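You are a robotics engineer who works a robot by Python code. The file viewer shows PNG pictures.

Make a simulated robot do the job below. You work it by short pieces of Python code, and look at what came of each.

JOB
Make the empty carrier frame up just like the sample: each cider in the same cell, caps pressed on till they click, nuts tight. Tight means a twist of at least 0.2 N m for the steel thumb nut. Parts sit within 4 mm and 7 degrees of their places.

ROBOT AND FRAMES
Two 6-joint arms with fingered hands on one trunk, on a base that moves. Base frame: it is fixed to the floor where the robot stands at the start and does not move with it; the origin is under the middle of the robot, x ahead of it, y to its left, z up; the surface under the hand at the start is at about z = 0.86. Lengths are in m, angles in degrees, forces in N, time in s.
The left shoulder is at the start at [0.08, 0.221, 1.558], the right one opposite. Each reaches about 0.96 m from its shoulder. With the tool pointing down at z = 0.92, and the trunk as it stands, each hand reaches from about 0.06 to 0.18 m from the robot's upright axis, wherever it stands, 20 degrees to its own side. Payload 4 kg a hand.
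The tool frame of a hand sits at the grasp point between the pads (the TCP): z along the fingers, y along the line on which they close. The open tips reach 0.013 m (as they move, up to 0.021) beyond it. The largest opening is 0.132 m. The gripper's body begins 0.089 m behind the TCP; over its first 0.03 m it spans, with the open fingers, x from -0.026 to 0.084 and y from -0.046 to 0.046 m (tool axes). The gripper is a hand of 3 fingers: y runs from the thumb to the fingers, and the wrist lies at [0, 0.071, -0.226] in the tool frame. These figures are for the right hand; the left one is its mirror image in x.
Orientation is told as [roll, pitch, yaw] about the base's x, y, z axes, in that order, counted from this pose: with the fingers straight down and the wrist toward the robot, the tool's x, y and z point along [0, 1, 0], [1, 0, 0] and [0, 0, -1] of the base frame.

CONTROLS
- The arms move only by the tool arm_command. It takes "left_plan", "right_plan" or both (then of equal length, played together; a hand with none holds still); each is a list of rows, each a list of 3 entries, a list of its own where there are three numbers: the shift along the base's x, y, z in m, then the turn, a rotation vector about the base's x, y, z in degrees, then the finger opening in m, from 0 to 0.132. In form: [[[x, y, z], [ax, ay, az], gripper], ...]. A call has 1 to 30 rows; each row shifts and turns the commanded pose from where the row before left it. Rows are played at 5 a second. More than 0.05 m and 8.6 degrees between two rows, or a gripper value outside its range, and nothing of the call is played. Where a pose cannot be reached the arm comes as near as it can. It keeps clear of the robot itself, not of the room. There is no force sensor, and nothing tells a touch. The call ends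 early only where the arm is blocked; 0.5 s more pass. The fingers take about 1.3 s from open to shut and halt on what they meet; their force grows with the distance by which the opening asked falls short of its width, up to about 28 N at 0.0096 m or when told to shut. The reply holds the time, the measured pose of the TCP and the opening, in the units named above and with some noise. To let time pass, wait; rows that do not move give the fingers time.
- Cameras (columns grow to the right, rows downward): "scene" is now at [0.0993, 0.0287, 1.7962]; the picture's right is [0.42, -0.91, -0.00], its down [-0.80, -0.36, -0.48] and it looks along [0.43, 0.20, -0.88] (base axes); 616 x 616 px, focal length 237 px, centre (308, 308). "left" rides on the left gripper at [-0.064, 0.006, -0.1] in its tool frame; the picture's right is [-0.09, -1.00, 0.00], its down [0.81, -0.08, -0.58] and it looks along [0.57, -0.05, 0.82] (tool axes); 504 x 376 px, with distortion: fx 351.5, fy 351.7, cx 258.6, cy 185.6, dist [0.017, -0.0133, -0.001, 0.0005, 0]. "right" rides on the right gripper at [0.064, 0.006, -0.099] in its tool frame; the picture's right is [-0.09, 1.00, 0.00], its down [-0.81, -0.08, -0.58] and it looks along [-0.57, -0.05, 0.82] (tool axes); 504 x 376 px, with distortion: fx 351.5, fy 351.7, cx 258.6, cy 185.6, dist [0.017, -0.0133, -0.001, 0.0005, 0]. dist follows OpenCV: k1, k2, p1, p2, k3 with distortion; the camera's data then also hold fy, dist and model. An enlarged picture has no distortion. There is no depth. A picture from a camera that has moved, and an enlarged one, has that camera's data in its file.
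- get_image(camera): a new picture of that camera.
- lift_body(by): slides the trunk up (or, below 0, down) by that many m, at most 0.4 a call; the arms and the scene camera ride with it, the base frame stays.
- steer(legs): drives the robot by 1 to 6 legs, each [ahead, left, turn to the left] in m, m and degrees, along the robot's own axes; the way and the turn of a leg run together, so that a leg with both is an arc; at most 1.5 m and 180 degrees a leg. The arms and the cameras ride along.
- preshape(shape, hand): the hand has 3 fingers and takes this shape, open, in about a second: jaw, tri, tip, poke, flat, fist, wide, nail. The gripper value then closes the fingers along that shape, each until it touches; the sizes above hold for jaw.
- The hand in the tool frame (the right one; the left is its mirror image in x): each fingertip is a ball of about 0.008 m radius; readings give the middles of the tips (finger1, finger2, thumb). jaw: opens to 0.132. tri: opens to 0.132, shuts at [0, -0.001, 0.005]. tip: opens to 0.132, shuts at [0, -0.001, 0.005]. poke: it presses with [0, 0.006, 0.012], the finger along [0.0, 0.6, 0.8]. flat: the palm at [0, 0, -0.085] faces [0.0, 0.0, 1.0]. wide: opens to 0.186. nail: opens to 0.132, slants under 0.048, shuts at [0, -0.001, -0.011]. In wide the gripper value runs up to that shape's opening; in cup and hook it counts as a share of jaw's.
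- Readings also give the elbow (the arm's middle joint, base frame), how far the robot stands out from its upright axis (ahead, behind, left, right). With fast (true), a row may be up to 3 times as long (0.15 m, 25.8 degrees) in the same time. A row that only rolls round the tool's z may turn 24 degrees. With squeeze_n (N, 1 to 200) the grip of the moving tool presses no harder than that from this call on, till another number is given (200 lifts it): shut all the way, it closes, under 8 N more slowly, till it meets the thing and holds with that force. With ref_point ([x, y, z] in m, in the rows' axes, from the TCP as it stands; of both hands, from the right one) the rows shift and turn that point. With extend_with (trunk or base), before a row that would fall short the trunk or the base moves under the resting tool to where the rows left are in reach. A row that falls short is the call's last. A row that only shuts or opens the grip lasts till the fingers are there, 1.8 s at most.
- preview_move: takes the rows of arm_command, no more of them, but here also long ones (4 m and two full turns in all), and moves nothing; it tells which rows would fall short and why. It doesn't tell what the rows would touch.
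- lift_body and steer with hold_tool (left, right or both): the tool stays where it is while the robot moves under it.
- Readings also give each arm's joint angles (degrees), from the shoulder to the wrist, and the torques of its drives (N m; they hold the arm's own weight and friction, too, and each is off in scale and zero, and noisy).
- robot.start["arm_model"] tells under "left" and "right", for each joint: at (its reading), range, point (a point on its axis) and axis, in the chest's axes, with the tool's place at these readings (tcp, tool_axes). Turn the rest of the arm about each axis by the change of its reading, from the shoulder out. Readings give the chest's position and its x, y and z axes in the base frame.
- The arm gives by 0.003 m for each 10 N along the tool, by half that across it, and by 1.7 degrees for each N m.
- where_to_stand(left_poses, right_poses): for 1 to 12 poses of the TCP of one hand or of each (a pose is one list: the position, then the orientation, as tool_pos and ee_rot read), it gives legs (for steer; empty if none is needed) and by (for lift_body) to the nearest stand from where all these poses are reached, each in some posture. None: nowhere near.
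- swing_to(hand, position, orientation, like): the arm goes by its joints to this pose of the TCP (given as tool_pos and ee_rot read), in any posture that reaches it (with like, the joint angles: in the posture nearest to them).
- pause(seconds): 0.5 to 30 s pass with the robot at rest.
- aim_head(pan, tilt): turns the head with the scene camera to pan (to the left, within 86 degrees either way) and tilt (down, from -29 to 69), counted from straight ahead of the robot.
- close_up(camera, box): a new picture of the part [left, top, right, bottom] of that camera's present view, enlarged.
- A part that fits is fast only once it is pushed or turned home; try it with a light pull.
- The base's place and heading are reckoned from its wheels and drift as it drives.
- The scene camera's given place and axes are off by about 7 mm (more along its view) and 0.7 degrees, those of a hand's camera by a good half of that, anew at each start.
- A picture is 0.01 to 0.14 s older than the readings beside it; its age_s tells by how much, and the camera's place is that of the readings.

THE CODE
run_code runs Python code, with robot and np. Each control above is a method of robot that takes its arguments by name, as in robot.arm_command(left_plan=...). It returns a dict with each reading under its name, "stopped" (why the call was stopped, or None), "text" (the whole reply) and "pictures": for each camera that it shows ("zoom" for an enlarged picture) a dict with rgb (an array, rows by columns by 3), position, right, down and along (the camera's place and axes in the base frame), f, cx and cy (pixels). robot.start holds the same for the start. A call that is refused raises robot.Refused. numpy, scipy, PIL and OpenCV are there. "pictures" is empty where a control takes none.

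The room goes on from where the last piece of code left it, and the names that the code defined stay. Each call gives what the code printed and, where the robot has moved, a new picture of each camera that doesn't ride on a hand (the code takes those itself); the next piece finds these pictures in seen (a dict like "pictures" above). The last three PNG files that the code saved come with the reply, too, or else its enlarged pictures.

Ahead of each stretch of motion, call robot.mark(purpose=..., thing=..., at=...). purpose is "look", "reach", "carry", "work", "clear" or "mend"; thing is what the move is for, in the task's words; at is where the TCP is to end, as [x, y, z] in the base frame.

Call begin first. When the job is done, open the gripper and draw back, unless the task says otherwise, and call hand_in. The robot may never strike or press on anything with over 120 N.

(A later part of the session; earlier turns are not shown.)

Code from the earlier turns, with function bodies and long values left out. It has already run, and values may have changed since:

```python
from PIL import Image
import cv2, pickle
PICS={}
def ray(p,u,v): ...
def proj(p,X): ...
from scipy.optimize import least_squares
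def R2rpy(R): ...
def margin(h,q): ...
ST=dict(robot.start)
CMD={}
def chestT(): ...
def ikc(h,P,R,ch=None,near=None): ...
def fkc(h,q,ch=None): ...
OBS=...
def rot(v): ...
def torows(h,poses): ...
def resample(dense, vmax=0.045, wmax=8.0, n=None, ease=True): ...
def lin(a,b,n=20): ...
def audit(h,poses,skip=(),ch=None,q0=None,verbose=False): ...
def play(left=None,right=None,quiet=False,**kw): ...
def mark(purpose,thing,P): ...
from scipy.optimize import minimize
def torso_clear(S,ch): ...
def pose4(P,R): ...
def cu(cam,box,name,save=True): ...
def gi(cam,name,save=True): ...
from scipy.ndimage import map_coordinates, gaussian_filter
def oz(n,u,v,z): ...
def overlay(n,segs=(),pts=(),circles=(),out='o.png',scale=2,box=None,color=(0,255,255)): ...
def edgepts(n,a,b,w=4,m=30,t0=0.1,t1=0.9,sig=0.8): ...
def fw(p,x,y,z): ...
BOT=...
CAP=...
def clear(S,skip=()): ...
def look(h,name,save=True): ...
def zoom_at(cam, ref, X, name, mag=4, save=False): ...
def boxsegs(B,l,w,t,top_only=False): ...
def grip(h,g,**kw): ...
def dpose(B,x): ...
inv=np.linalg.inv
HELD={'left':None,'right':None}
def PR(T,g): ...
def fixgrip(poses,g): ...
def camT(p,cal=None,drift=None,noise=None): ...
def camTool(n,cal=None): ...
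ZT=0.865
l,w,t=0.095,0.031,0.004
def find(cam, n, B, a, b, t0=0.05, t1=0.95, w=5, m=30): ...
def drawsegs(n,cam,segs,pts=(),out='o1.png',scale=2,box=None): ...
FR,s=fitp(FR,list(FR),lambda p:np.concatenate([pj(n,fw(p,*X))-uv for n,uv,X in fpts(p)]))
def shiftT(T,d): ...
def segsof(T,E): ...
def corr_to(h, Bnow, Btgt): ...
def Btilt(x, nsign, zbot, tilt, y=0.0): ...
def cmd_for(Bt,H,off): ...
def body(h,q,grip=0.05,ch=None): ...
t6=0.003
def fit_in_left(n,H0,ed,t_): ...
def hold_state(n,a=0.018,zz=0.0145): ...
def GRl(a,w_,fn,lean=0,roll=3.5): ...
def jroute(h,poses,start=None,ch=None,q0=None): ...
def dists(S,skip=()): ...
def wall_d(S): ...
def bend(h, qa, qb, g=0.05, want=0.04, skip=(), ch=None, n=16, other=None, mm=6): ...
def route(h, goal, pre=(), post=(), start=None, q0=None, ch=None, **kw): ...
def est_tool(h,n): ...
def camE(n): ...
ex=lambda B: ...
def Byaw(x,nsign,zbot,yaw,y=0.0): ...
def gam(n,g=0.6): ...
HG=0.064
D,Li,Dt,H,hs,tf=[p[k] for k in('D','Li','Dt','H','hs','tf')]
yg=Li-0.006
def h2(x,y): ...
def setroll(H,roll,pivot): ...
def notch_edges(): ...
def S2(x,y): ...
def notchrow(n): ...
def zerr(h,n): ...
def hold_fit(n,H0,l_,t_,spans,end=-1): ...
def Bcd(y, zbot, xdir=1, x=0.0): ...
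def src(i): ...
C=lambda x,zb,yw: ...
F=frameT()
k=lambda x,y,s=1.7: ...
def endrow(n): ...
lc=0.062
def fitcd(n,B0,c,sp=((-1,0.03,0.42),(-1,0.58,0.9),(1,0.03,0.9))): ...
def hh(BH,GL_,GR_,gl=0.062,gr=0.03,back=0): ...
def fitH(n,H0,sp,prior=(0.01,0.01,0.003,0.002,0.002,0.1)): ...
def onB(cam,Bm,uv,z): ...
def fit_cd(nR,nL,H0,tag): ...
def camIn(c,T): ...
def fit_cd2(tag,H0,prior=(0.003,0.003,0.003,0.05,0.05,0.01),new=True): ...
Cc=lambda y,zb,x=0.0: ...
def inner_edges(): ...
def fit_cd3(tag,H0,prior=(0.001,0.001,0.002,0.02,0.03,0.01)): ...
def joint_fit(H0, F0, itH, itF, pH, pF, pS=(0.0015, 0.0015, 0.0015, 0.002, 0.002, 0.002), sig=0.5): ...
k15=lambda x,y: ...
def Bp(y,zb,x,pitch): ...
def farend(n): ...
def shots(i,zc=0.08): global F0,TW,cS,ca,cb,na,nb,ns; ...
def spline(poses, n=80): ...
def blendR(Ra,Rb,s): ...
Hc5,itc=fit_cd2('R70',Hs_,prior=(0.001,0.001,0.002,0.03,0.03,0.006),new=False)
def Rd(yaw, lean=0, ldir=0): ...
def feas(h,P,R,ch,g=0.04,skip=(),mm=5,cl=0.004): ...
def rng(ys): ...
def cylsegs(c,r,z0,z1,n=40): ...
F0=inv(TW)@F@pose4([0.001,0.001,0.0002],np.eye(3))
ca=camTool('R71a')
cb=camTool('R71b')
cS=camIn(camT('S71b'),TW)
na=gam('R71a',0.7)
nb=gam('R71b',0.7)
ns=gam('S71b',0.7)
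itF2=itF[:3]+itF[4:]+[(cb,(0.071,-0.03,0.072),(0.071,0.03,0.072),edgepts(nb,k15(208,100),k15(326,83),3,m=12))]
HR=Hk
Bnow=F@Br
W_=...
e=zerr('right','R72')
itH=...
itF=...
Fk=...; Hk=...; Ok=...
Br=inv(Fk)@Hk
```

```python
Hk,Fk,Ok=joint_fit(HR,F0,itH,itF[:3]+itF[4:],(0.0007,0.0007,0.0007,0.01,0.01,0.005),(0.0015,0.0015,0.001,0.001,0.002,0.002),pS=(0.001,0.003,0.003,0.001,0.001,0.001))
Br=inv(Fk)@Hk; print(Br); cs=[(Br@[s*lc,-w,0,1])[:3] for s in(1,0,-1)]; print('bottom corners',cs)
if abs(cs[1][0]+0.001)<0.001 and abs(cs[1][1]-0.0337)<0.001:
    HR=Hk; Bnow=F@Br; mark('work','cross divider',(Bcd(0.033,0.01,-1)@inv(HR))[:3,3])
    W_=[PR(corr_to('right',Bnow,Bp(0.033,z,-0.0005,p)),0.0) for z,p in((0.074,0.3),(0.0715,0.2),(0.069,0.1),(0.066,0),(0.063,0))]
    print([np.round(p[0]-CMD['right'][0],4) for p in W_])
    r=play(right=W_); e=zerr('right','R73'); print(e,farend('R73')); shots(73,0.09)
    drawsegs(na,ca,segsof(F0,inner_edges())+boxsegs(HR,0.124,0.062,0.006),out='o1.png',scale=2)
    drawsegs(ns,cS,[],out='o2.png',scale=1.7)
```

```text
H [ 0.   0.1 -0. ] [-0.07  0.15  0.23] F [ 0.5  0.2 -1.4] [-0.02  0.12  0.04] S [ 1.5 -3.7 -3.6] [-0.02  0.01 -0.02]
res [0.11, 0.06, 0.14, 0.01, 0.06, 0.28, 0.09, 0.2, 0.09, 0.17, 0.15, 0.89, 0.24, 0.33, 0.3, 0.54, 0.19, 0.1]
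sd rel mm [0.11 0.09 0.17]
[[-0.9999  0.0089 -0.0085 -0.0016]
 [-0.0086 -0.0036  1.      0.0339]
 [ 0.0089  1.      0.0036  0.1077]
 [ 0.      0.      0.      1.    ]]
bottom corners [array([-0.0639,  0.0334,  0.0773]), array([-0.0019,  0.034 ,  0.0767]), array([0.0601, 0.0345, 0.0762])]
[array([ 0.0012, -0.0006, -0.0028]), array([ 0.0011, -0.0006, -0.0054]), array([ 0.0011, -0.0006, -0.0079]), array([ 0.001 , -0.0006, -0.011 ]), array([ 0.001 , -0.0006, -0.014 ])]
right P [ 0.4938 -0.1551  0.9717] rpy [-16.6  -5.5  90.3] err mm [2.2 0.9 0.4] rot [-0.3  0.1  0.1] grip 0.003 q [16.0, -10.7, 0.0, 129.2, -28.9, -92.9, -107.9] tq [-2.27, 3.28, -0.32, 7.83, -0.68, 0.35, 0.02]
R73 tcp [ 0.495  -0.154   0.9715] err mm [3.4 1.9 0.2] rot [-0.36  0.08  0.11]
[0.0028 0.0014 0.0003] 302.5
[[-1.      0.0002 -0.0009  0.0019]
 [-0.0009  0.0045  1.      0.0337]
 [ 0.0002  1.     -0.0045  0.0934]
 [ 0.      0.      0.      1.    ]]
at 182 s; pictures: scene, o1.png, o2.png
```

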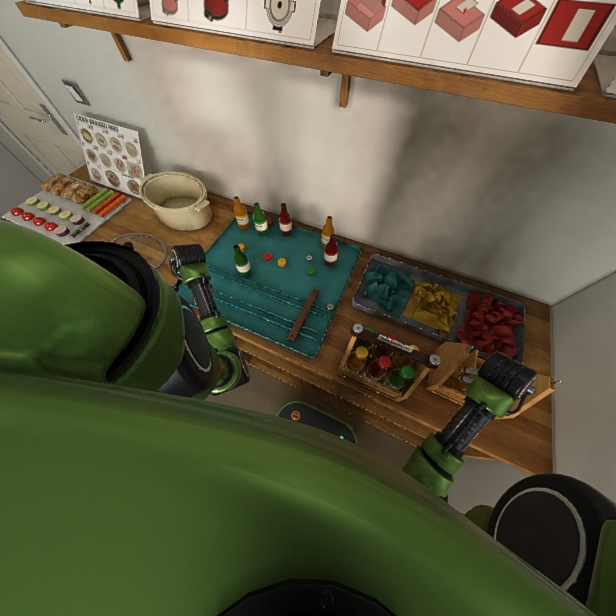

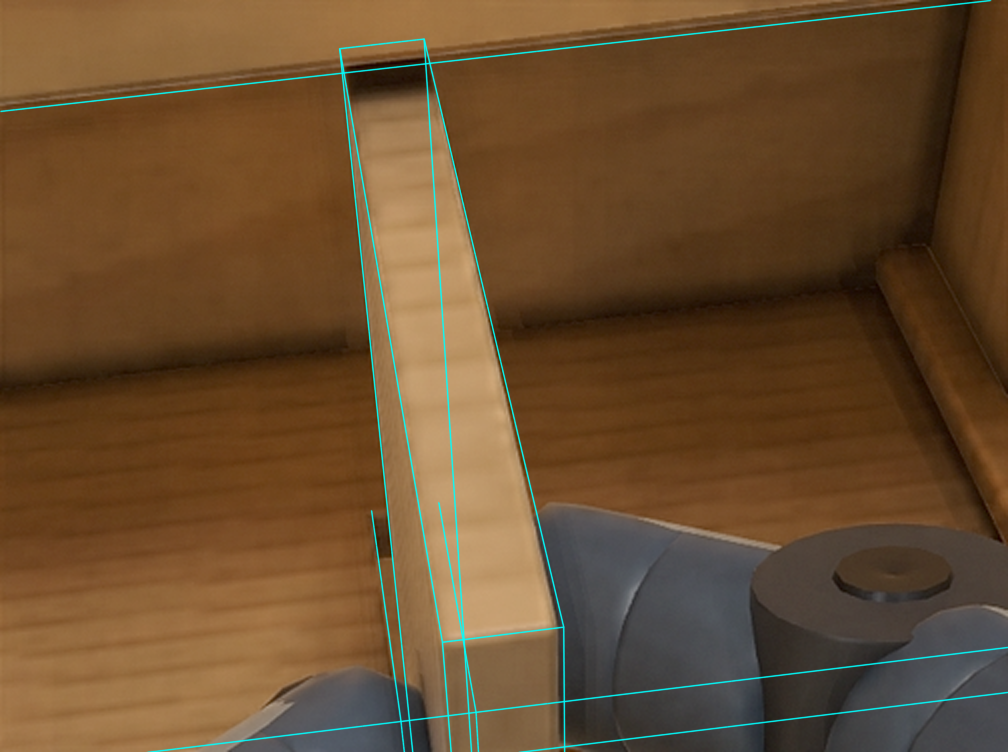

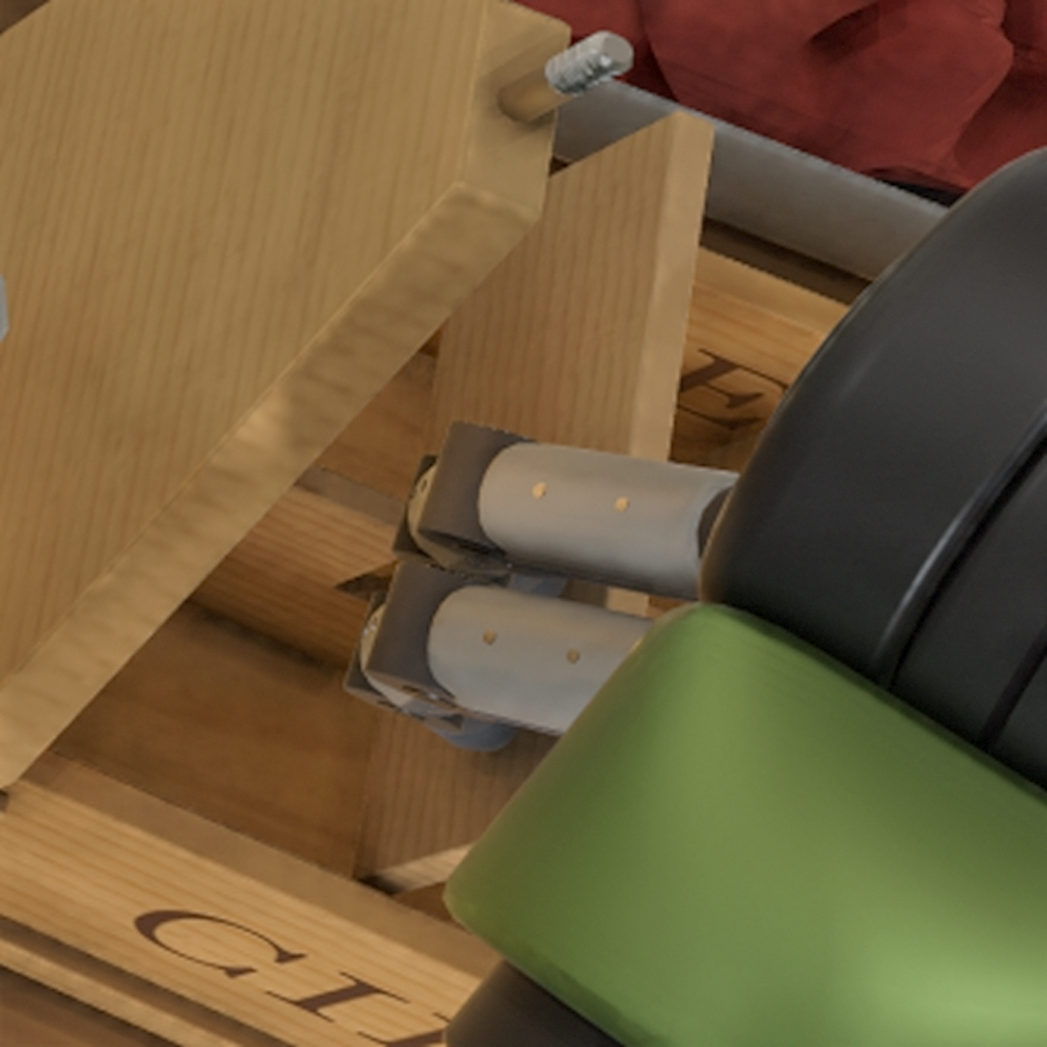

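```python
E=edgepts('R72a_',h2(10,33),h2(280,3),3,m=12); xs=[onB(camTool('R72a'),Fk,e_,0.072)[0] for e_ in E]; xf=float(np.median(xs)); print('front rail edge',xf)
itH=[find(ca,na,HR,(lc,-w,t6),(lc,w,t6),0.3,0.85,4),find(ca,na,HR,(lc,-w,-t6),(-lc,-w,-t6),0.06,0.25,3),find(cb,nb,HR,(-lc,w,-t6),(-lc,w,t6),0.25,0.75,4,8),find(cb,nb,HR,(lc,w,t6),(-lc,w,t6),0.45,0.95,3),
 (cS,(lc,-w,t6),(-lc,-w,t6),edgepts(ns,k(376,725),k(355,865),2,m=12)),(cS,(lc,-w,t6),(lc,w,t6),edgepts(ns,k(375,874),k(465,845),2,m=12)),
 (cS,(-lc,-w,t6),(-lc,w,t6),edgepts(ns,k(555,174),k(675,112),2,m=12)),(cS,(lc,w,-t6),(-lc,w,-t6),edgepts(ns,k(713,135),k(671,450),2,m=12))]
itF=[(ca,(xf,-0.09,0.072),(xf,-0.04,0.072),np.r_[edgepts(na,h2(10,107),h2(330,70),3,m=12),edgepts(na,h2(450,56),h2(880,6),3,m=12)]),(ca,(-0.003,0.0295,0.041),(-0.003,0.0295,0.072),edgepts(na,h2(371,520),h2(392,660),2,m=12)),
 (cS,(-0.003,-0.03,0.072),(-0.003,0.03,0.072),edgepts(ns,k(298,486),k(392,525),2,m=10)),(cS,(-0.003,0.0365,0.041),(-0.003,0.0365,0.072),edgepts(ns,k(336,586),k(390,563),2,m=8)),
 (cS,(-0.003,0.0365,0.041),(-0.003,0.0295,0.041),edgepts(ns,k(338,589),k(365,600),2,m=5)),
 find(cb,nb,F0,(0.071,0.0,0.072),(0.071,0.026,0.072),0.1,0.9,8,12)]
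Hk2,Fk2,Ok=joint_fit(HR,F0,itH,itF,(0.0005,0.0005,0.0007,0.005,0.005,0.003),(0.002,0.0015,0.0015,0.001,0.002,0.002),pS=(0.001,0.003,0.003,0.001,0.001,0.001))
Br=inv(Fk2)@Hk2; print(Br); cs=[(Br@[s*lc,-w,0,1])[:3] for s in(1,0,-1)]; print('bottom corners',cs)
drawsegs(na,ca,segsof(Fk2,inner_edges())+boxsegs(Hk2,0.124,0.062,0.006),pts=np.concatenate([x[3] for x in itF[:2]]),out='o1.png',scale=1.5)
drawsegs(nb,cb,segsof(Fk2,inner_edges()),pts=itF[-1][3],out='o3.png',scale=1.5);
```

```text
front rail edge -0.06496217929247028
H [-0.2 -0.1 -0.1] [-0.3  -0.01  0.13] F [ 2.1 -0.1 -1.1] [-0.    0.01  0.05] S [ 0.3 -3.4 -4.6] [ 0.01  0.02 -0.  ]
res [0.07, 0.12, 0.02, 0.08, 0.62, 0.08, 0.16, 0.13, 0.1, 0.29, 0.34, 0.17, 0.22, 0.04]
sd rel mm [0.12 0.07 0.19]
[[-1.      0.0023  0.0001 -0.    ]
 [ 0.     -0.0008  1.      0.0337]
 [ 0.0023  1.      0.0008  0.0944]
 [ 0.      0.      0.      1.    ]]
bottom corners [array([-0.0621,  0.0337,  0.0635]), array([-0.0001,  0.0337,  0.0634]), array([0.0619, 0.0337, 0.0632])]
at 182 s; pictures: o1.png, o3.png
```

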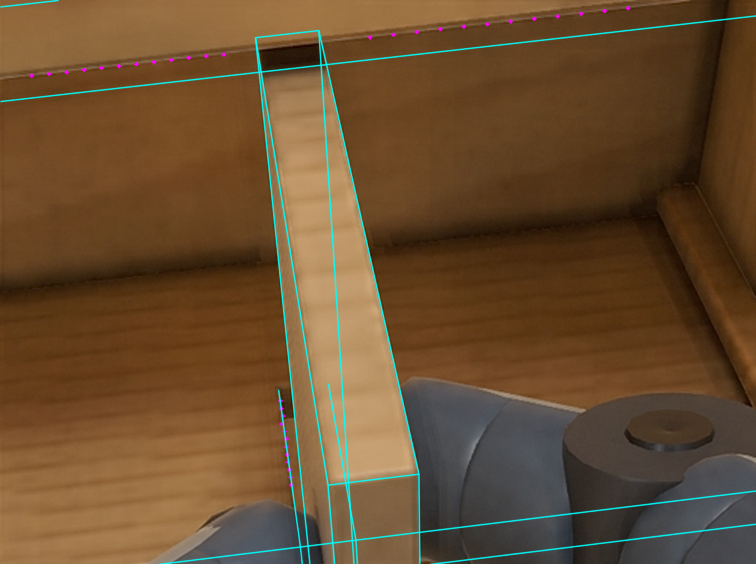

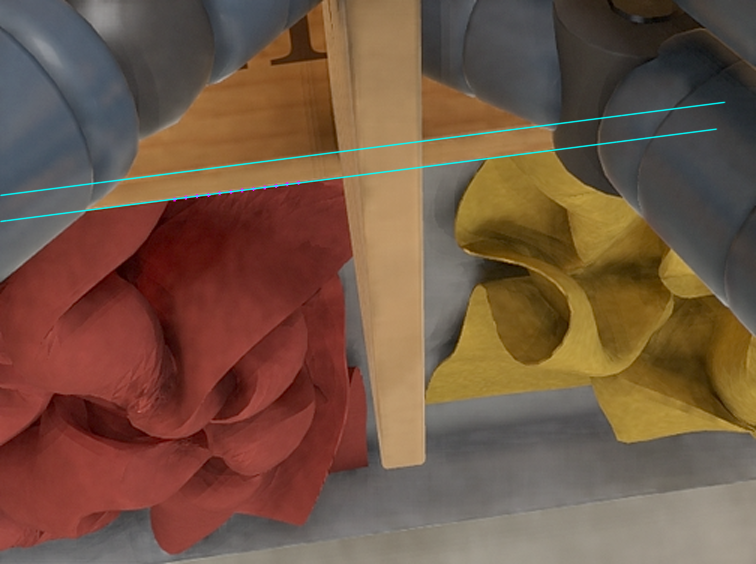

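```python
HR=Hk2; P0,R1_,_=CMD['right']
r=play(right=[(P0+[-0.0003,-0.0008,-z],R1_,0.0) for z in(0.004,0.011,0.018,0.022,0.025,0.028)]); e=zerr('right','R74'); print(e,farend('R74'))
if e[2]<0.0018 and abs(farend('R74')-302.5)<2.1:
    P0,R1_,_=CMD['right']
    r=play(right=[(P0+[0,0,-z],R1_,0.0) for z in(0.005,0.013,0.020,0.025,0.028)]); e=zerr('right','R75'); print(e,farend('R75')); shots(75,0.05); Image.fromarray(PICS[gam('R75',0.7)]['rgb']).save('o1.png')
else: shots(74,0.06); Image.fromarray(PICS[gam('R74',0.7)]['rgb']).save('o1.png')
drawsegs(ns,cS,[],out='o2.png',scale=1.5);
```

```text
right P [ 0.4933 -0.1548  0.944 ] rpy [-16.4  -5.6  90.2] err mm [2.1 2.  0.7] rot [-0.2  0.3  0. ] grip 0.003 q [16.3, -12.3, 0.0, 125.6, -28.8, -88.4, -105.6] tq [-3.38, 3.02, -0.25, 8.25, -0.93, 0.27, 0.05]
R74 tcp [ 0.4922 -0.155   0.9429] err mm [ 0.9  1.7 -0.4] rot [-0.28  0.15 -0.02]
[0.0015 0.0019 0.0002] 302.5
right P [ 0.4934 -0.1551  0.9192] rpy [-16.8  -5.3  90.3] err mm [2.1 1.7 3.9] rot [-0.5 -0.1  0.1] grip 0.0032 q [16.2, -13.4, 0.0, 122.1, -29.0, -84.1, -103.2] tq [-3.59, 1.38, -0.39, 4.29, -0.4, -0.43, -0.2]
R75 tcp [ 0.4939 -0.1543  0.9181] err mm [2.6 2.5 2.9] rot [-0.39 -0.18  0.06]
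[0.0024 0.0021 0.0034] 309.5
[[-1.     -0.0017 -0.0002  0.0014]
 [-0.0002  0.0011  1.      0.0334]
 [-0.0017  1.     -0.0011  0.0405]
 [ 0.      0.      0.      1.    ]]
at 185 s; pictures: scene, o1.png, o2.png
```

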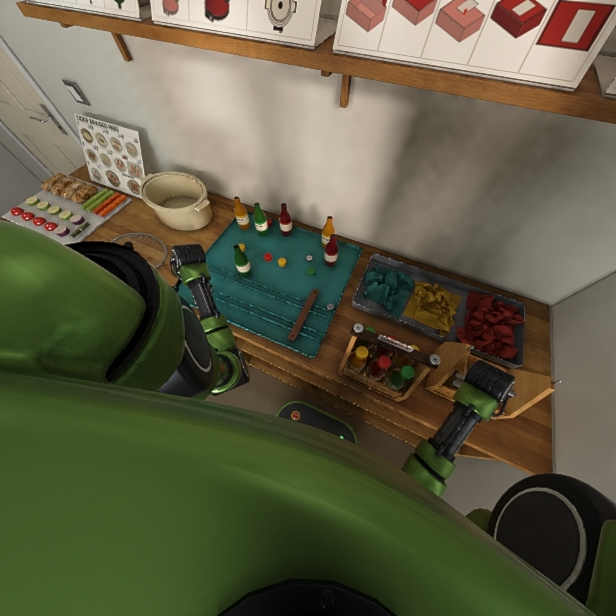

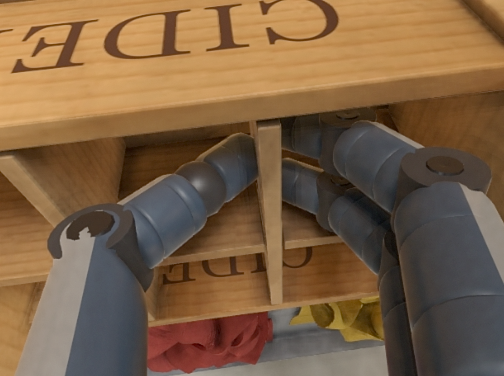

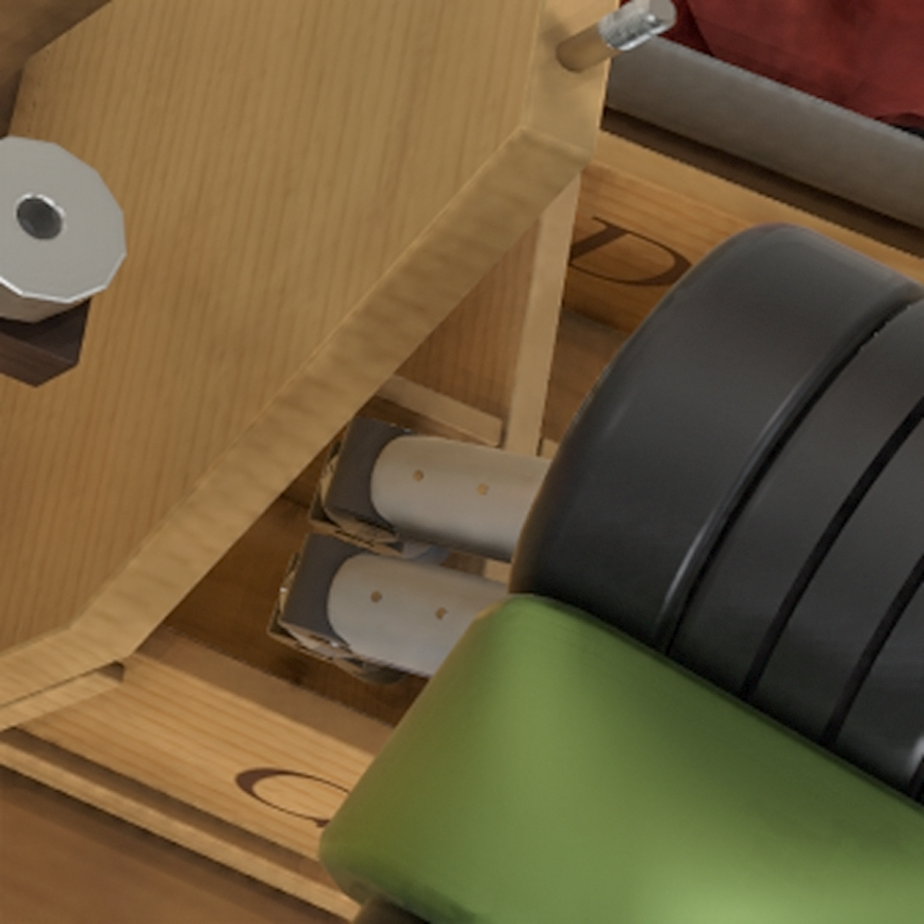

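```python
HELD['right']=None; OBS['cdL']=([0.460,-0.162,0.86],[0.586,-0.149,0.936]); ch=chestT(); qn=np.array(ST['right_joint angles']); scam=camT('S75')['position']
def blocks(S,A,Bp_):
    d=Bp_-A; t_=np.clip((S[:,:3]-A)@d/(d@d),0,1); return (np.linalg.norm(S[:,:3]-A-t_[:,None]*d,axis=1)-S[:,3]).min()
tgt=fw(FR,0.033,0.035,0.10); SLs=[body('left',ikc('left',P,Rd(y)),0.03) for P,y in((fw(FR,0.033,0.066,0.15),195),(fw(FR,0.033,0.0,0.15),165),(fw(FR,0.033,0.0,0.24),165))]
def cost(x,v=False):
    q=np.insert(x,2,0); P,R,_=fkc('right',q); S=body('right',q,0.048); cp=P+R@np.array([0.064,0.006,-0.099]); d=R.T@(tgt-cp); d/=np.linalg.norm(d)
    want=np.array([-np.sin(np.radians(22)),-0.03,np.cos(np.radians(22))]); ang=np.degrees(np.arccos(np.clip(d@want/np.linalg.norm(want),-1,1)))
    vis=min(blocks(S,scam,fw(FR,*c_)) for c_ in((0.033,0.066,0.07),(0.033,0,0.07),(0.033,-0.03,0.17),(-0.06,0,0.07)))
    aa=min((np.linalg.norm(SL[:,None,:3]-S[None,:,:3],axis=2)-SL[:,None,3]-S[None,:,3]).min() for SL in SLs)
    c=0.15*np.linalg.norm(q-qn)+max(0,ang-6)+2000*max(0,0.02-vis)+2000*max(0,0.05-clear(S)[0])+2000*max(0,0.06-aa)+3*max(0,12-margin('right',q))+2000*max(0,0.015-torso_clear(S,ch))+300*max(0,1.13-P[2])+30*np.linalg.norm(tgt-cp)
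    if v: print(np.round(q),P,np.round(R2rpy(R)),'ang',round(ang),'vis',round(vis,3),clear(S),'aa',round(aa,3),round(torso_clear(S,ch),3))
    return c
best=min((minimize(cost,np.array(x0,float),method='Nelder-Mead',options=dict(maxfev=700,initial_simplex=np.vstack([x0,np.array(x0)+10*np.eye(6)]))) for x0 in([45,-10,135,-20,-80,-110],[55,-5,130,-40,-70,-130],[60,-15,130,-50,-60,-90])),key=lambda r_:r_.fun); cost(best.x,True); qpark=np.insert(best.x,2,0)
zoom_at('left','L71',[0.4355,0.7905,0.875],'L71z',mag=4,save=True)
```

```text
[  62.    7.    0.  135.   34. -101. -157.] [ 0.4404 -0.2755  1.1306] [-36.  -3. 129.] ang 6 vis 0.097 (0.05, 'frame', 26) aa 0.066 0.091
at 185 s; pictures: L71z.png
```

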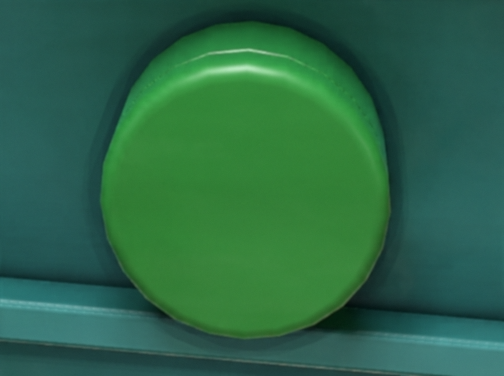

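```python
def sdf2(prof,r,z):
    # signed distance in the (r,z) half plane to a closed profile that runs from the bottom centre to the top centre
    Pp=np.array(prof); a=Pp[:-1]; d=Pp[1:]-a; X=np.stack([r,z],-1)[...,None,:]-a; t_=np.clip((X*d).sum(-1)/(d*d).sum(-1),0,1); D_=np.linalg.norm(X-t_[...,None]*d,axis=-1).min(-1)
    inside=(z>Pp[0,1])&(z<Pp[-1,1])&(r<np.interp(z,Pp[1:-1,1],Pp[1:-1,0]))
    return np.where(inside,-D_,D_)
def sil_d(prof,Bm,o,dirs,n=90):
    Bi=inv(Bm); o_=(Bi@np.r_[o,1])[:3]; d_=dirs@Bi[:3,:3].T; Pp=np.array(prof); c=np.array([0,0,(Pp[0,1]+Pp[-1,1])/2]); L=np.hypot(Pp[:,0].max(),(Pp[-1,1]-Pp[0,1])/2)
    t0=(c-o_)@d_.T; ts=t0[:,None]+np.linspace(-L,L,n); 
    for it_ in range(2):
        X=o_+ts[...,None]*d_[:,None,:]; s=sdf2(prof,np.hypot(X[...,0],X[...,1]),X[...,2]); i=s.argmin(1); tb=ts[np.arange(len(ts)),i]; st=ts[0,1]-ts[0,0]; sm=s.min(1); ts=tb[:,None]+np.linspace(-st,st,21)
    return sm,tb
def dirs_of(cam,E): return np.array([ray(cam,*e)[1] for e in E])
def outline(cam,prof,Bm,shape):
    Pp=np.array(prof)[1:-1]; a=np.linspace(0,2*np.pi,48,endpoint=False); S=4; m=np.zeros((shape[0]*S+400,shape[1]*S+400),np.uint8)
    rings=[proj(cam,(Bm@np.c_[r*np.cos(a),r*np.sin(a),np.full(48,z),np.ones(48)].T).T[:,:3]) for r,z in Pp]
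    for A_,B_ in zip(rings[:-1],rings[1:]): cv2.fillConvexPoly(m,cv2.convexHull(np.round((np.r_[A_,B_]+0.5)*S+199.5).astype(np.int32)),255)
    cs_=cv2.findContours(m,cv2.RETR_EXTERNAL,cv2.CHAIN_APPROX_NONE)[0]
    if not cs_: return np.zeros((0,2))
    c=max(cs_,key=len)[:,0].astype(float); return (gaussian_filter(c,(5,0),mode='wrap')-199.5)/S-0.5
def sil_pts(n,cam,prof,Bm,wd=5,m=80,keep=None,chan=None,minc=0):
    im=PICS[n]['rgb'].astype(float); c=outline(cam,prof,Bm,im.shape); out=[]; s=np.arange(-wd-2,wd+2.01,0.25)
    if chan is not None: im=chan(im)[...,None]
    for i in np.linspace(0,len(c),m,endpoint=False).astype(int):
        p=c[i]; d=c[(i+6)%len(c)]-c[i-6]; d/=np.linalg.norm(d); nn=np.array([-d[1],d[0]])
        if not(3<p[0]<im.shape[1]-4 and 3<p[1]<im.shape[0]-4) or (keep is not None and not keep(p)): continue
        pr_=np.mean([[map_coordinates(im[...,k_],[(p+d*e)[1]+s*nn[1],(p+d*e)[0]+s*nn[0]],order=1,mode='nearest') for k_ in range(im.shape[2])] for e in(-1,0,1)],0)
        gr=np.linalg.norm(gaussian_filter(pr_,(0,3.2),order=(0,1)),axis=0); gr[np.abs(s)>wd]=0
        if gr.max()*4>minc: out.append(p+nn*s[gr.argmax()])
    return np.array(out)
def capprof(R=0.016,h=0.017,rho=0.002): return [(0,0),(R,0),(R,h-rho),(R-rho*0.3,h-rho*0.3),(R-rho,h),(0,h)]
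def fit_rev(B0,proff,p0,obs,pB,pp,sig=0.6,verbose=True):
    # obs: (camera, pixel points); pB: prior sd of the pose; pp: prior sd of the profile's numbers
    Dd=[(c,dirs_of(c,E)) for c,E in obs]
    def res(x):
        Bm=dpose(B0,x[:6]); pf=proff(*(np.array(p0)+x[6:])); out=[]
        for c,d in Dd: s,tb=sil_d(pf,Bm,c['position'],d); out.append(s/tb*c['f'])
        return out
    f=lambda x:np.concatenate([r_/sig/np.sqrt(max(1,len(r_)/12)) for r_ in res(x)]+[x/np.r_[pB,pp]])
    s=least_squares(f,np.zeros(6+len(p0)),loss='soft_l1',x_scale=0.001,diff_step=None,jac=lambda x:np.array([(f(x+2e-5*e)-f(x-2e-5*e))/4e-5 for e in np.eye(len(x))]).T,max_nfev=15); sd=np.sqrt(np.diag(np.linalg.inv(s.jac.T@s.jac)))
    if verbose: print('shift',np.round(s.x[:3]*1000,1),'tilt',np.round(np.degrees(s.x[3:5]),2),'sd',np.round(sd[:3]*1000,1),np.round(np.degrees(sd[3:5]),2),'prof mm',np.round((np.array(p0)+s.x[6:])*1000,1),'res',[round(float(np.median(np.abs(r_))),2) for r_ in res(s.x)])
    return dpose(B0,s.x[:6]),np.array(p0)+s.x[6:]
def show_rev(n,cam,things,pts=(),out='o1.png',scale=2,box=None):
    im=overlay(n,pts=pts,out=None,scale=scale,box=box); x0,y0=(box[0],box[1]) if box is not None else (0,0)
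    for pf,Bm in things:
        c=outline(cam,pf,Bm,PICS[n]['rgb'].shape)
        if len(c): cv2.polylines(im,[np.round(((c-[x0,y0]+0.5)*scale-0.5)*16).astype(np.int32)],True,(0,255,255),1,cv2.LINE_AA,4)
    if out: Image.fromarray(im).save(out)
    return im
UP=lambda u,v,z=ZT:pose4([u,v,z],np.eye(3))
green=lambda im:(im[...,1]-im[...,2])/(im.sum(-1)+30)*400
Bc=UP(*CAP['g2']); pc=(0.016,0.017); c1,c2=camE('L71z'),camT('S70g2')
for wd in(14,4):
    obs=[(c1,sil_pts('L71z',c1,capprof(*pc),Bc,wd,chan=green)),(c2,sil_pts('S70g2',c2,capprof(*pc),Bc,wd,chan=green))]
    Bc1,pc=fit_rev(Bc,capprof,pc,obs[:1],(0.005,0.005,0.0003,1e-4,1e-4,1e-4),(0.002,0.003)); Bc=Bc1
print(Bc[:3,3]); Bc2,pc2=fit_rev(Bc,capprof,pc,[(c2,sil_pts('S70g2',c2,capprof(*pc),Bc,10,chan=green))],(0.005,0.005,0.0003,1e-4,1e-4,1e-4),(0.002,0.003))
show_rev('L71z',c1,[(capprof(*pc),Bc)],pts=obs[0][1],out='o1.png'); show_rev('S70g2',c2,[(capprof(*pc2),Bc2)],out='o2.png',scale=3,box=(200,260,400,440));
```

```text
shift [-0.3 -0.3 -0. ] tilt [-0. -0.] sd [0.2 0.  0.3] [0.01 0.01] prof mm [16.8 17.8] res [0.39]
shift [0.1 0.  0. ] tilt [0. 0.] sd [0.1 0.  0.3] [0.01 0.01] prof mm [16.9 17.5] res [0.31]
[0.4353 0.7902 0.865 ]
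shift [-0.2 -0.7 -0. ] tilt [-0. -0.] sd [0.2 0.3 0.3] [0.01 0.01] prof mm [17.  17.2] res [0.2]
at 185 s; pictures: o1.png, o2.png
```

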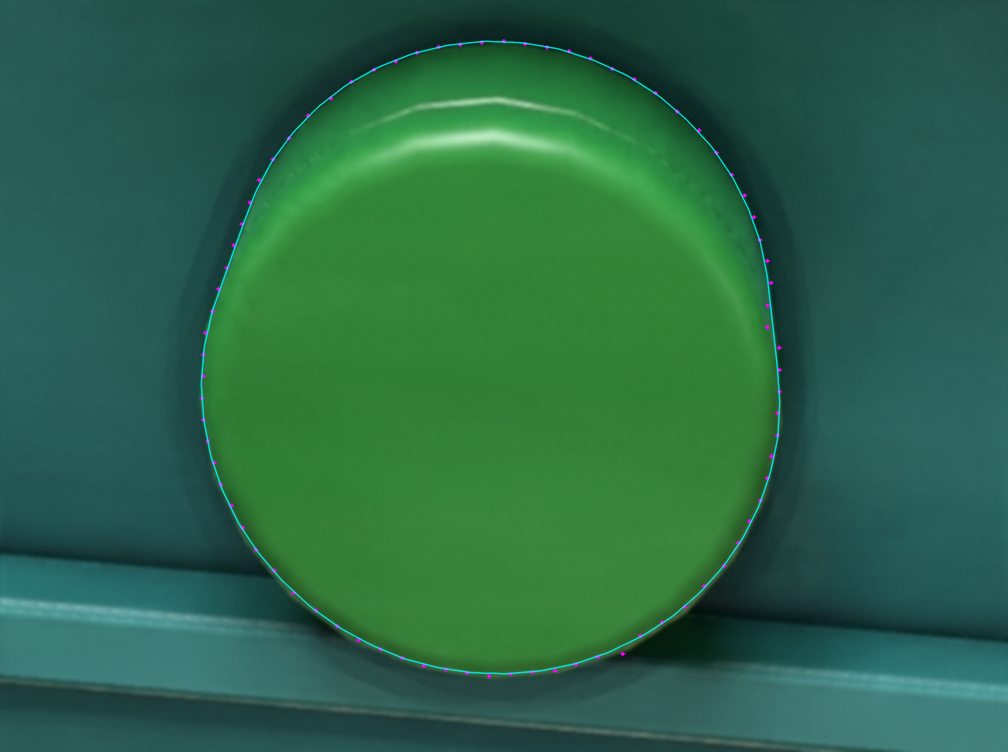

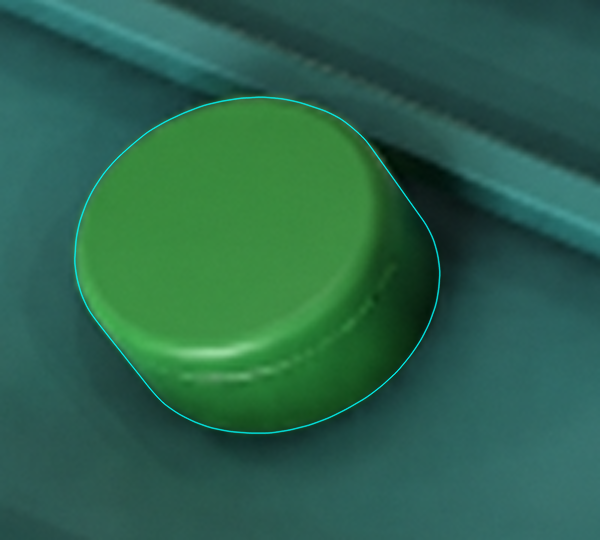

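```python
print('rib',[oz('L71z',*h2(x,y),0.873) for x,y in((50,603),(900,660))])
CR,CHh=0.017,0.0175
def Tcap(u,v,zbot,yaw,zg=0.0105):
    # tool pose that pinches a cap (or neck) zg above its lower rim
    R=Rd(yaw)@rot([-1.5,0,0]); return pose4(np.array([u,v,zbot+zg])-R@np.array([0,0.001,0.0045]),R)
T=Tcap(0.4353-0.0012,0.7900,ZT,270); print(T[:3,3],[(T@np.r_[p,1])[2] for p in([0,0.022,0.005],[0,-0.025,0.0035])])
Pp_,Rp_,_=fkc('right',qpark); P0,R1_,_=CMD['right']
dr=spline([(P0+[0,-0.0005,0.004],R1_,0.014),(P0+[0,-0.002,0.03],R1_,0.014),(P0+[-0.012,-0.012,0.08],R1_,0.014),(np.array([0.452,-0.205,1.065]),blendR(R1_,Rp_,0.4),0.014),(Pp_,Rp_,0.048)])
pr=resample(dr,vmax=0.03,wmax=7); n_=len(pr)
pr=[(P0+[0,-0.0003,0.003],R1_,0.014),(P0+[0,-0.0005,0.004],R1_,0.014)]+[(p[0],p[1],0.014 if i<n_-5 else 0.048) for i,p in enumerate(pr)]
audit('right',pr,skip=('cdL','ldiv','railF')); print([clear(body('right',ikc('right',p[0],p[1]),p[2]))[0] for p in pr]); print(robot.preview_move(right_plan=torows('right',pr))['text'])
eL=est_tool('left','L71')[:3,3]-CMD['left'][0]; print(eL)
```

```text
rib [array([0.4538, 0.7626, 0.873 ]), array([0.4524, 0.8175, 0.873 ])]
[0.4341 0.7911 0.88  ] [np.float64(0.8755498872519776), np.float64(0.8758190566689708)]
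right 12 rows; joint margin (np.float64(4.5), 8) max dq 11.2 clear ((0.007, 'cdR', 32), 0) q end [  62.    7.    0.  135.   34. -101. -157.]
[-0.002, -0.002, -0.003, 0.013, 0.03, 0.047, 0.053, 0.042, 0.042, 0.042, 0.046, 0.049]
every row is in reach
right fingertips at the last pose, as now bent (base frame): [[0.476, -0.181, 1.12], [0.49, -0.166, 1.133], [0.496, -0.185, 1.127]]
[ 0.0015  0.0025 -0.0002]
at 185 s; pictures: scene
```

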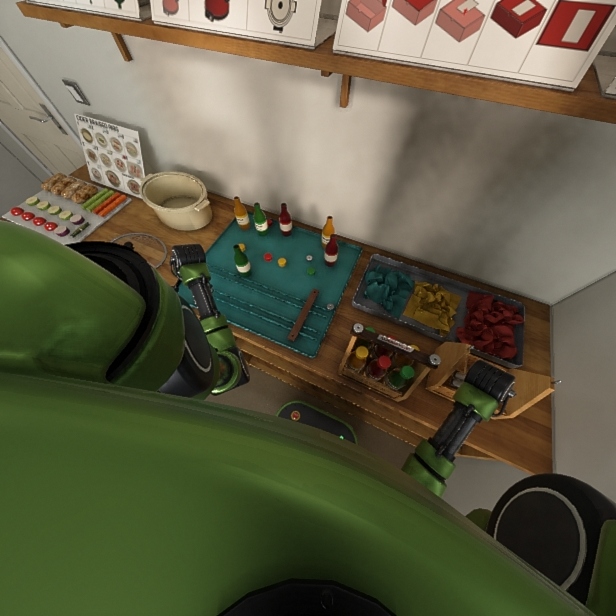

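```python
Tg=shiftT(Tcap(0.4353,0.7900,ZT,258),[-0.001,-0.0017,0.0]); Tm=shiftT(Tg,[0,0,0.02])
pl=fixgrip(resample(lin(CMD['left'],PR(Tm,0.048))+lin(PR(Tm,0.048),PR(Tg,0.048))[1:],n=8),0.048); audit('left',pl,skip=('table','g2'))
pl=[tuple(CMD['left'])]*(len(pr)-len(pl))+pl
mark('reach','green cap',Tg[:3,3])
r=play(left=pl,right=pr); look('left','L76',False); look('right','R76')
Hcap=inv(est_tool('left','L76'))@UP(0.4353,0.7900); print(Hcap[:3,3])
show_rev('L76',camTool('L76'),[(capprof(CR,CHh),Hcap)],out='o1.png')
gi('scene','S76',False); zoom_at('scene','S76',fw(FR,0.0,0.0,0.06),'S76f',mag=5.5); Image.fromarray(PICS[gam('S76f',0.7)]['rgb']).resize((924,924)).save('o2.png')
```

```text
left 8 rows; joint margin (np.float64(21.9), 5) max dq 2.1 clear ((0.125, 'b4', 21), 7) q end [  49.    5.    0.   98.  -19.  -69. -149.]
left P [0.4342 0.7901 0.8799] rpy [   0.    -1.4 -102. ] err mm [-0.3  0.7 -0.1] rot [ 0.1 -0.   0. ] grip 0.0477 q [49.6, 4.6, 0.0, 98.3, -18.6, -68.8, -150.0] tq [-0.18, 8.66, 0.13, 7.12, -0.36, 0.26, 0.04]
right P [ 0.442  -0.2753  1.13  ] rpy [-35.9  -3.1 128.9] err mm [ 1.6  0.2 -0.6] rot [-0.  -0.1  0.3] grip 0.0469 q [62.6, 6.3, 0.0, 135.4, 35.2, -101.5, -157.2] tq [-2.27, 6.69, -0.45, 6.81, 0.24, 0.3, 0.15]
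L76 tcp [0.4348 0.7911 0.8797] err mm [ 0.2  1.7 -0.3] rot [ 0.1  -0.07  0.02]
R76 tcp [ 0.4414 -0.2741  1.1285] err mm [ 1.   1.4 -2.1] rot [ 0.14 -0.24  0.27]
[0.0009 0.0001 0.0148]
at 188 s; pictures: scene, R76.png, o1.png, o2.png
```

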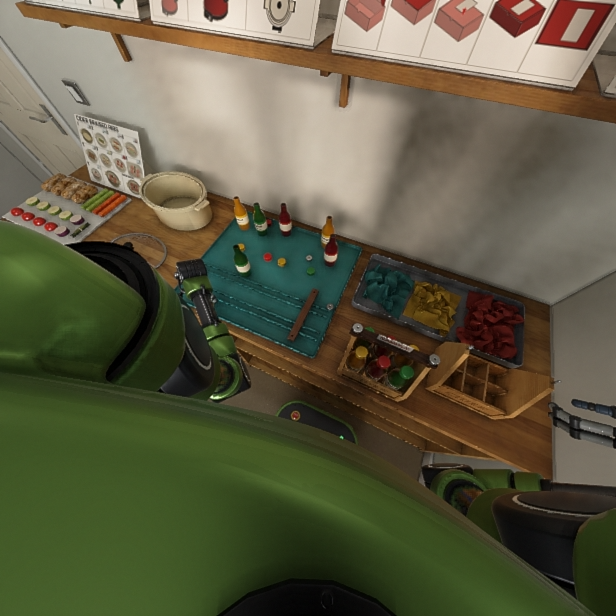

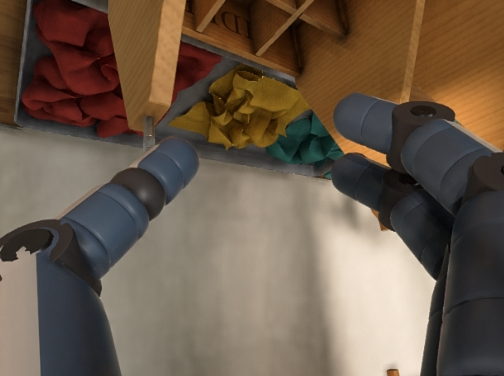

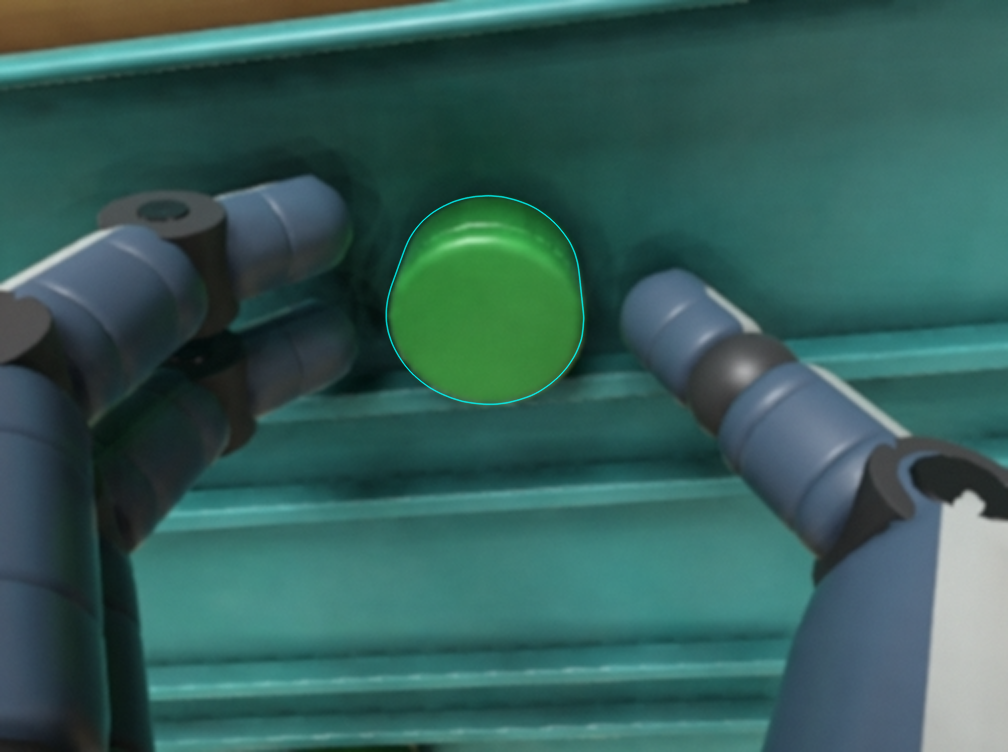

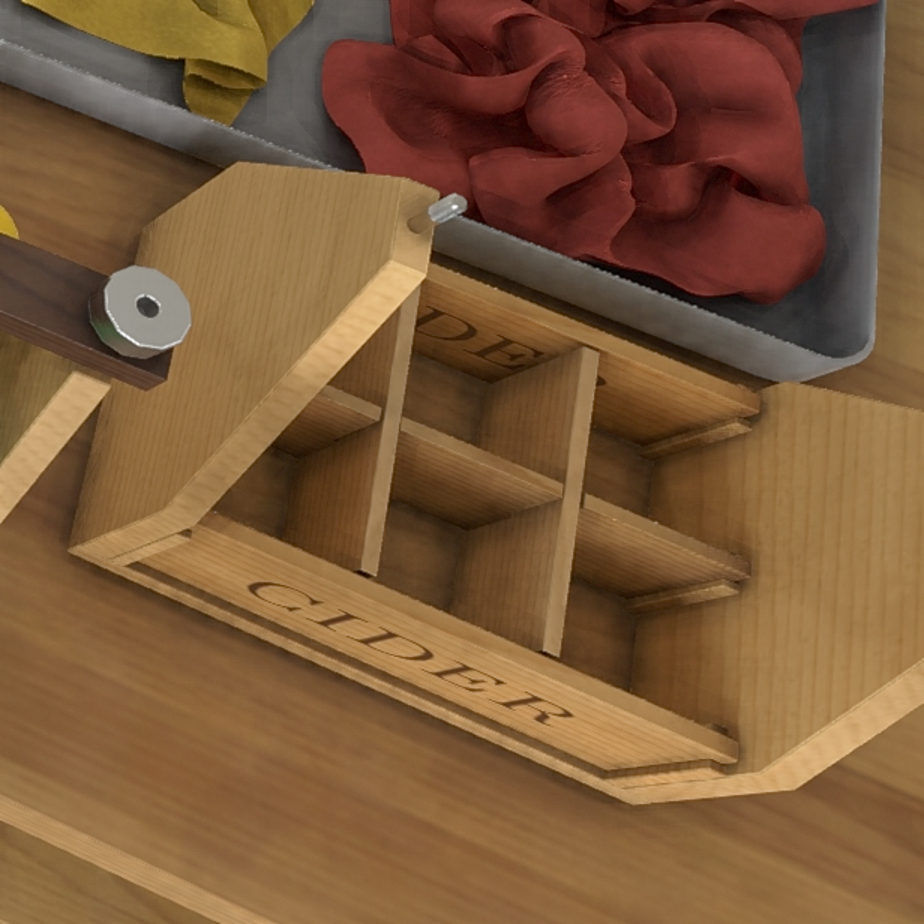

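```python
grip('left',0.0,squeeze_n=12); r=play(left=[tuple(CMD['left'])],quiet=True); print(ST['left_grip_width'],ST['left_fingertips'])
look('left','L77',False); cu('left',[160,70,330,197+20],'L77z',False)
ZS=(0.08,0.09,0.10,0.11,0.12,0.13,0.14)
def botprof(R,Hb,rn,*rs): return [(0,0),(R-0.004,0),(R-0.001,0.0015),(R,0.005),(R,0.07)]+list(zip(rs,ZS))+[(rn,Hb-0.001),(rn-0.001,Hb),(0,Hb)]
pb=np.array([0.0275,0.16,0.012,0.0275,0.027,0.025,0.021,0.016,0.0135,0.0125])
zoom_at('scene','S76',[0.62,0.72,0.95],'S76b4',mag=10); Bb=UP(*BOT['b4'])
c=camT('S76b4'); show_rev('S76b4',c,[(botprof(*pb),Bb)],out='o2.png',scale=1.6)
c=camE('R59a'); show_rev('R59a',c,[(botprof(*pb),UP(*BOT['b5']))],out='o3.png',scale=4,box=(330,0,504,190))
show_rev('L77z',camTool('L77z'),[(capprof(CR,CHh),Hcap)],out='o1.png');
```

```text
clock 189.0 grip 0.0272 [[-0.0121, 0.0213, 0.0057], [0.0122, 0.0226, 0.0055], [0.0002, -0.0195, 0.0043]]
0.0264 [[-0.0121, 0.0213, 0.0057], [0.0122, 0.0226, 0.0055], [0.0002, -0.0199, 0.0026]]
L77 tcp [0.4349 0.7912 0.8797] err mm [ 0.4  1.8 -0.2] rot [ 0.13 -0.08  0.03]
at 190 s; pictures: scene, o2.png, o3.png, o1.png
```

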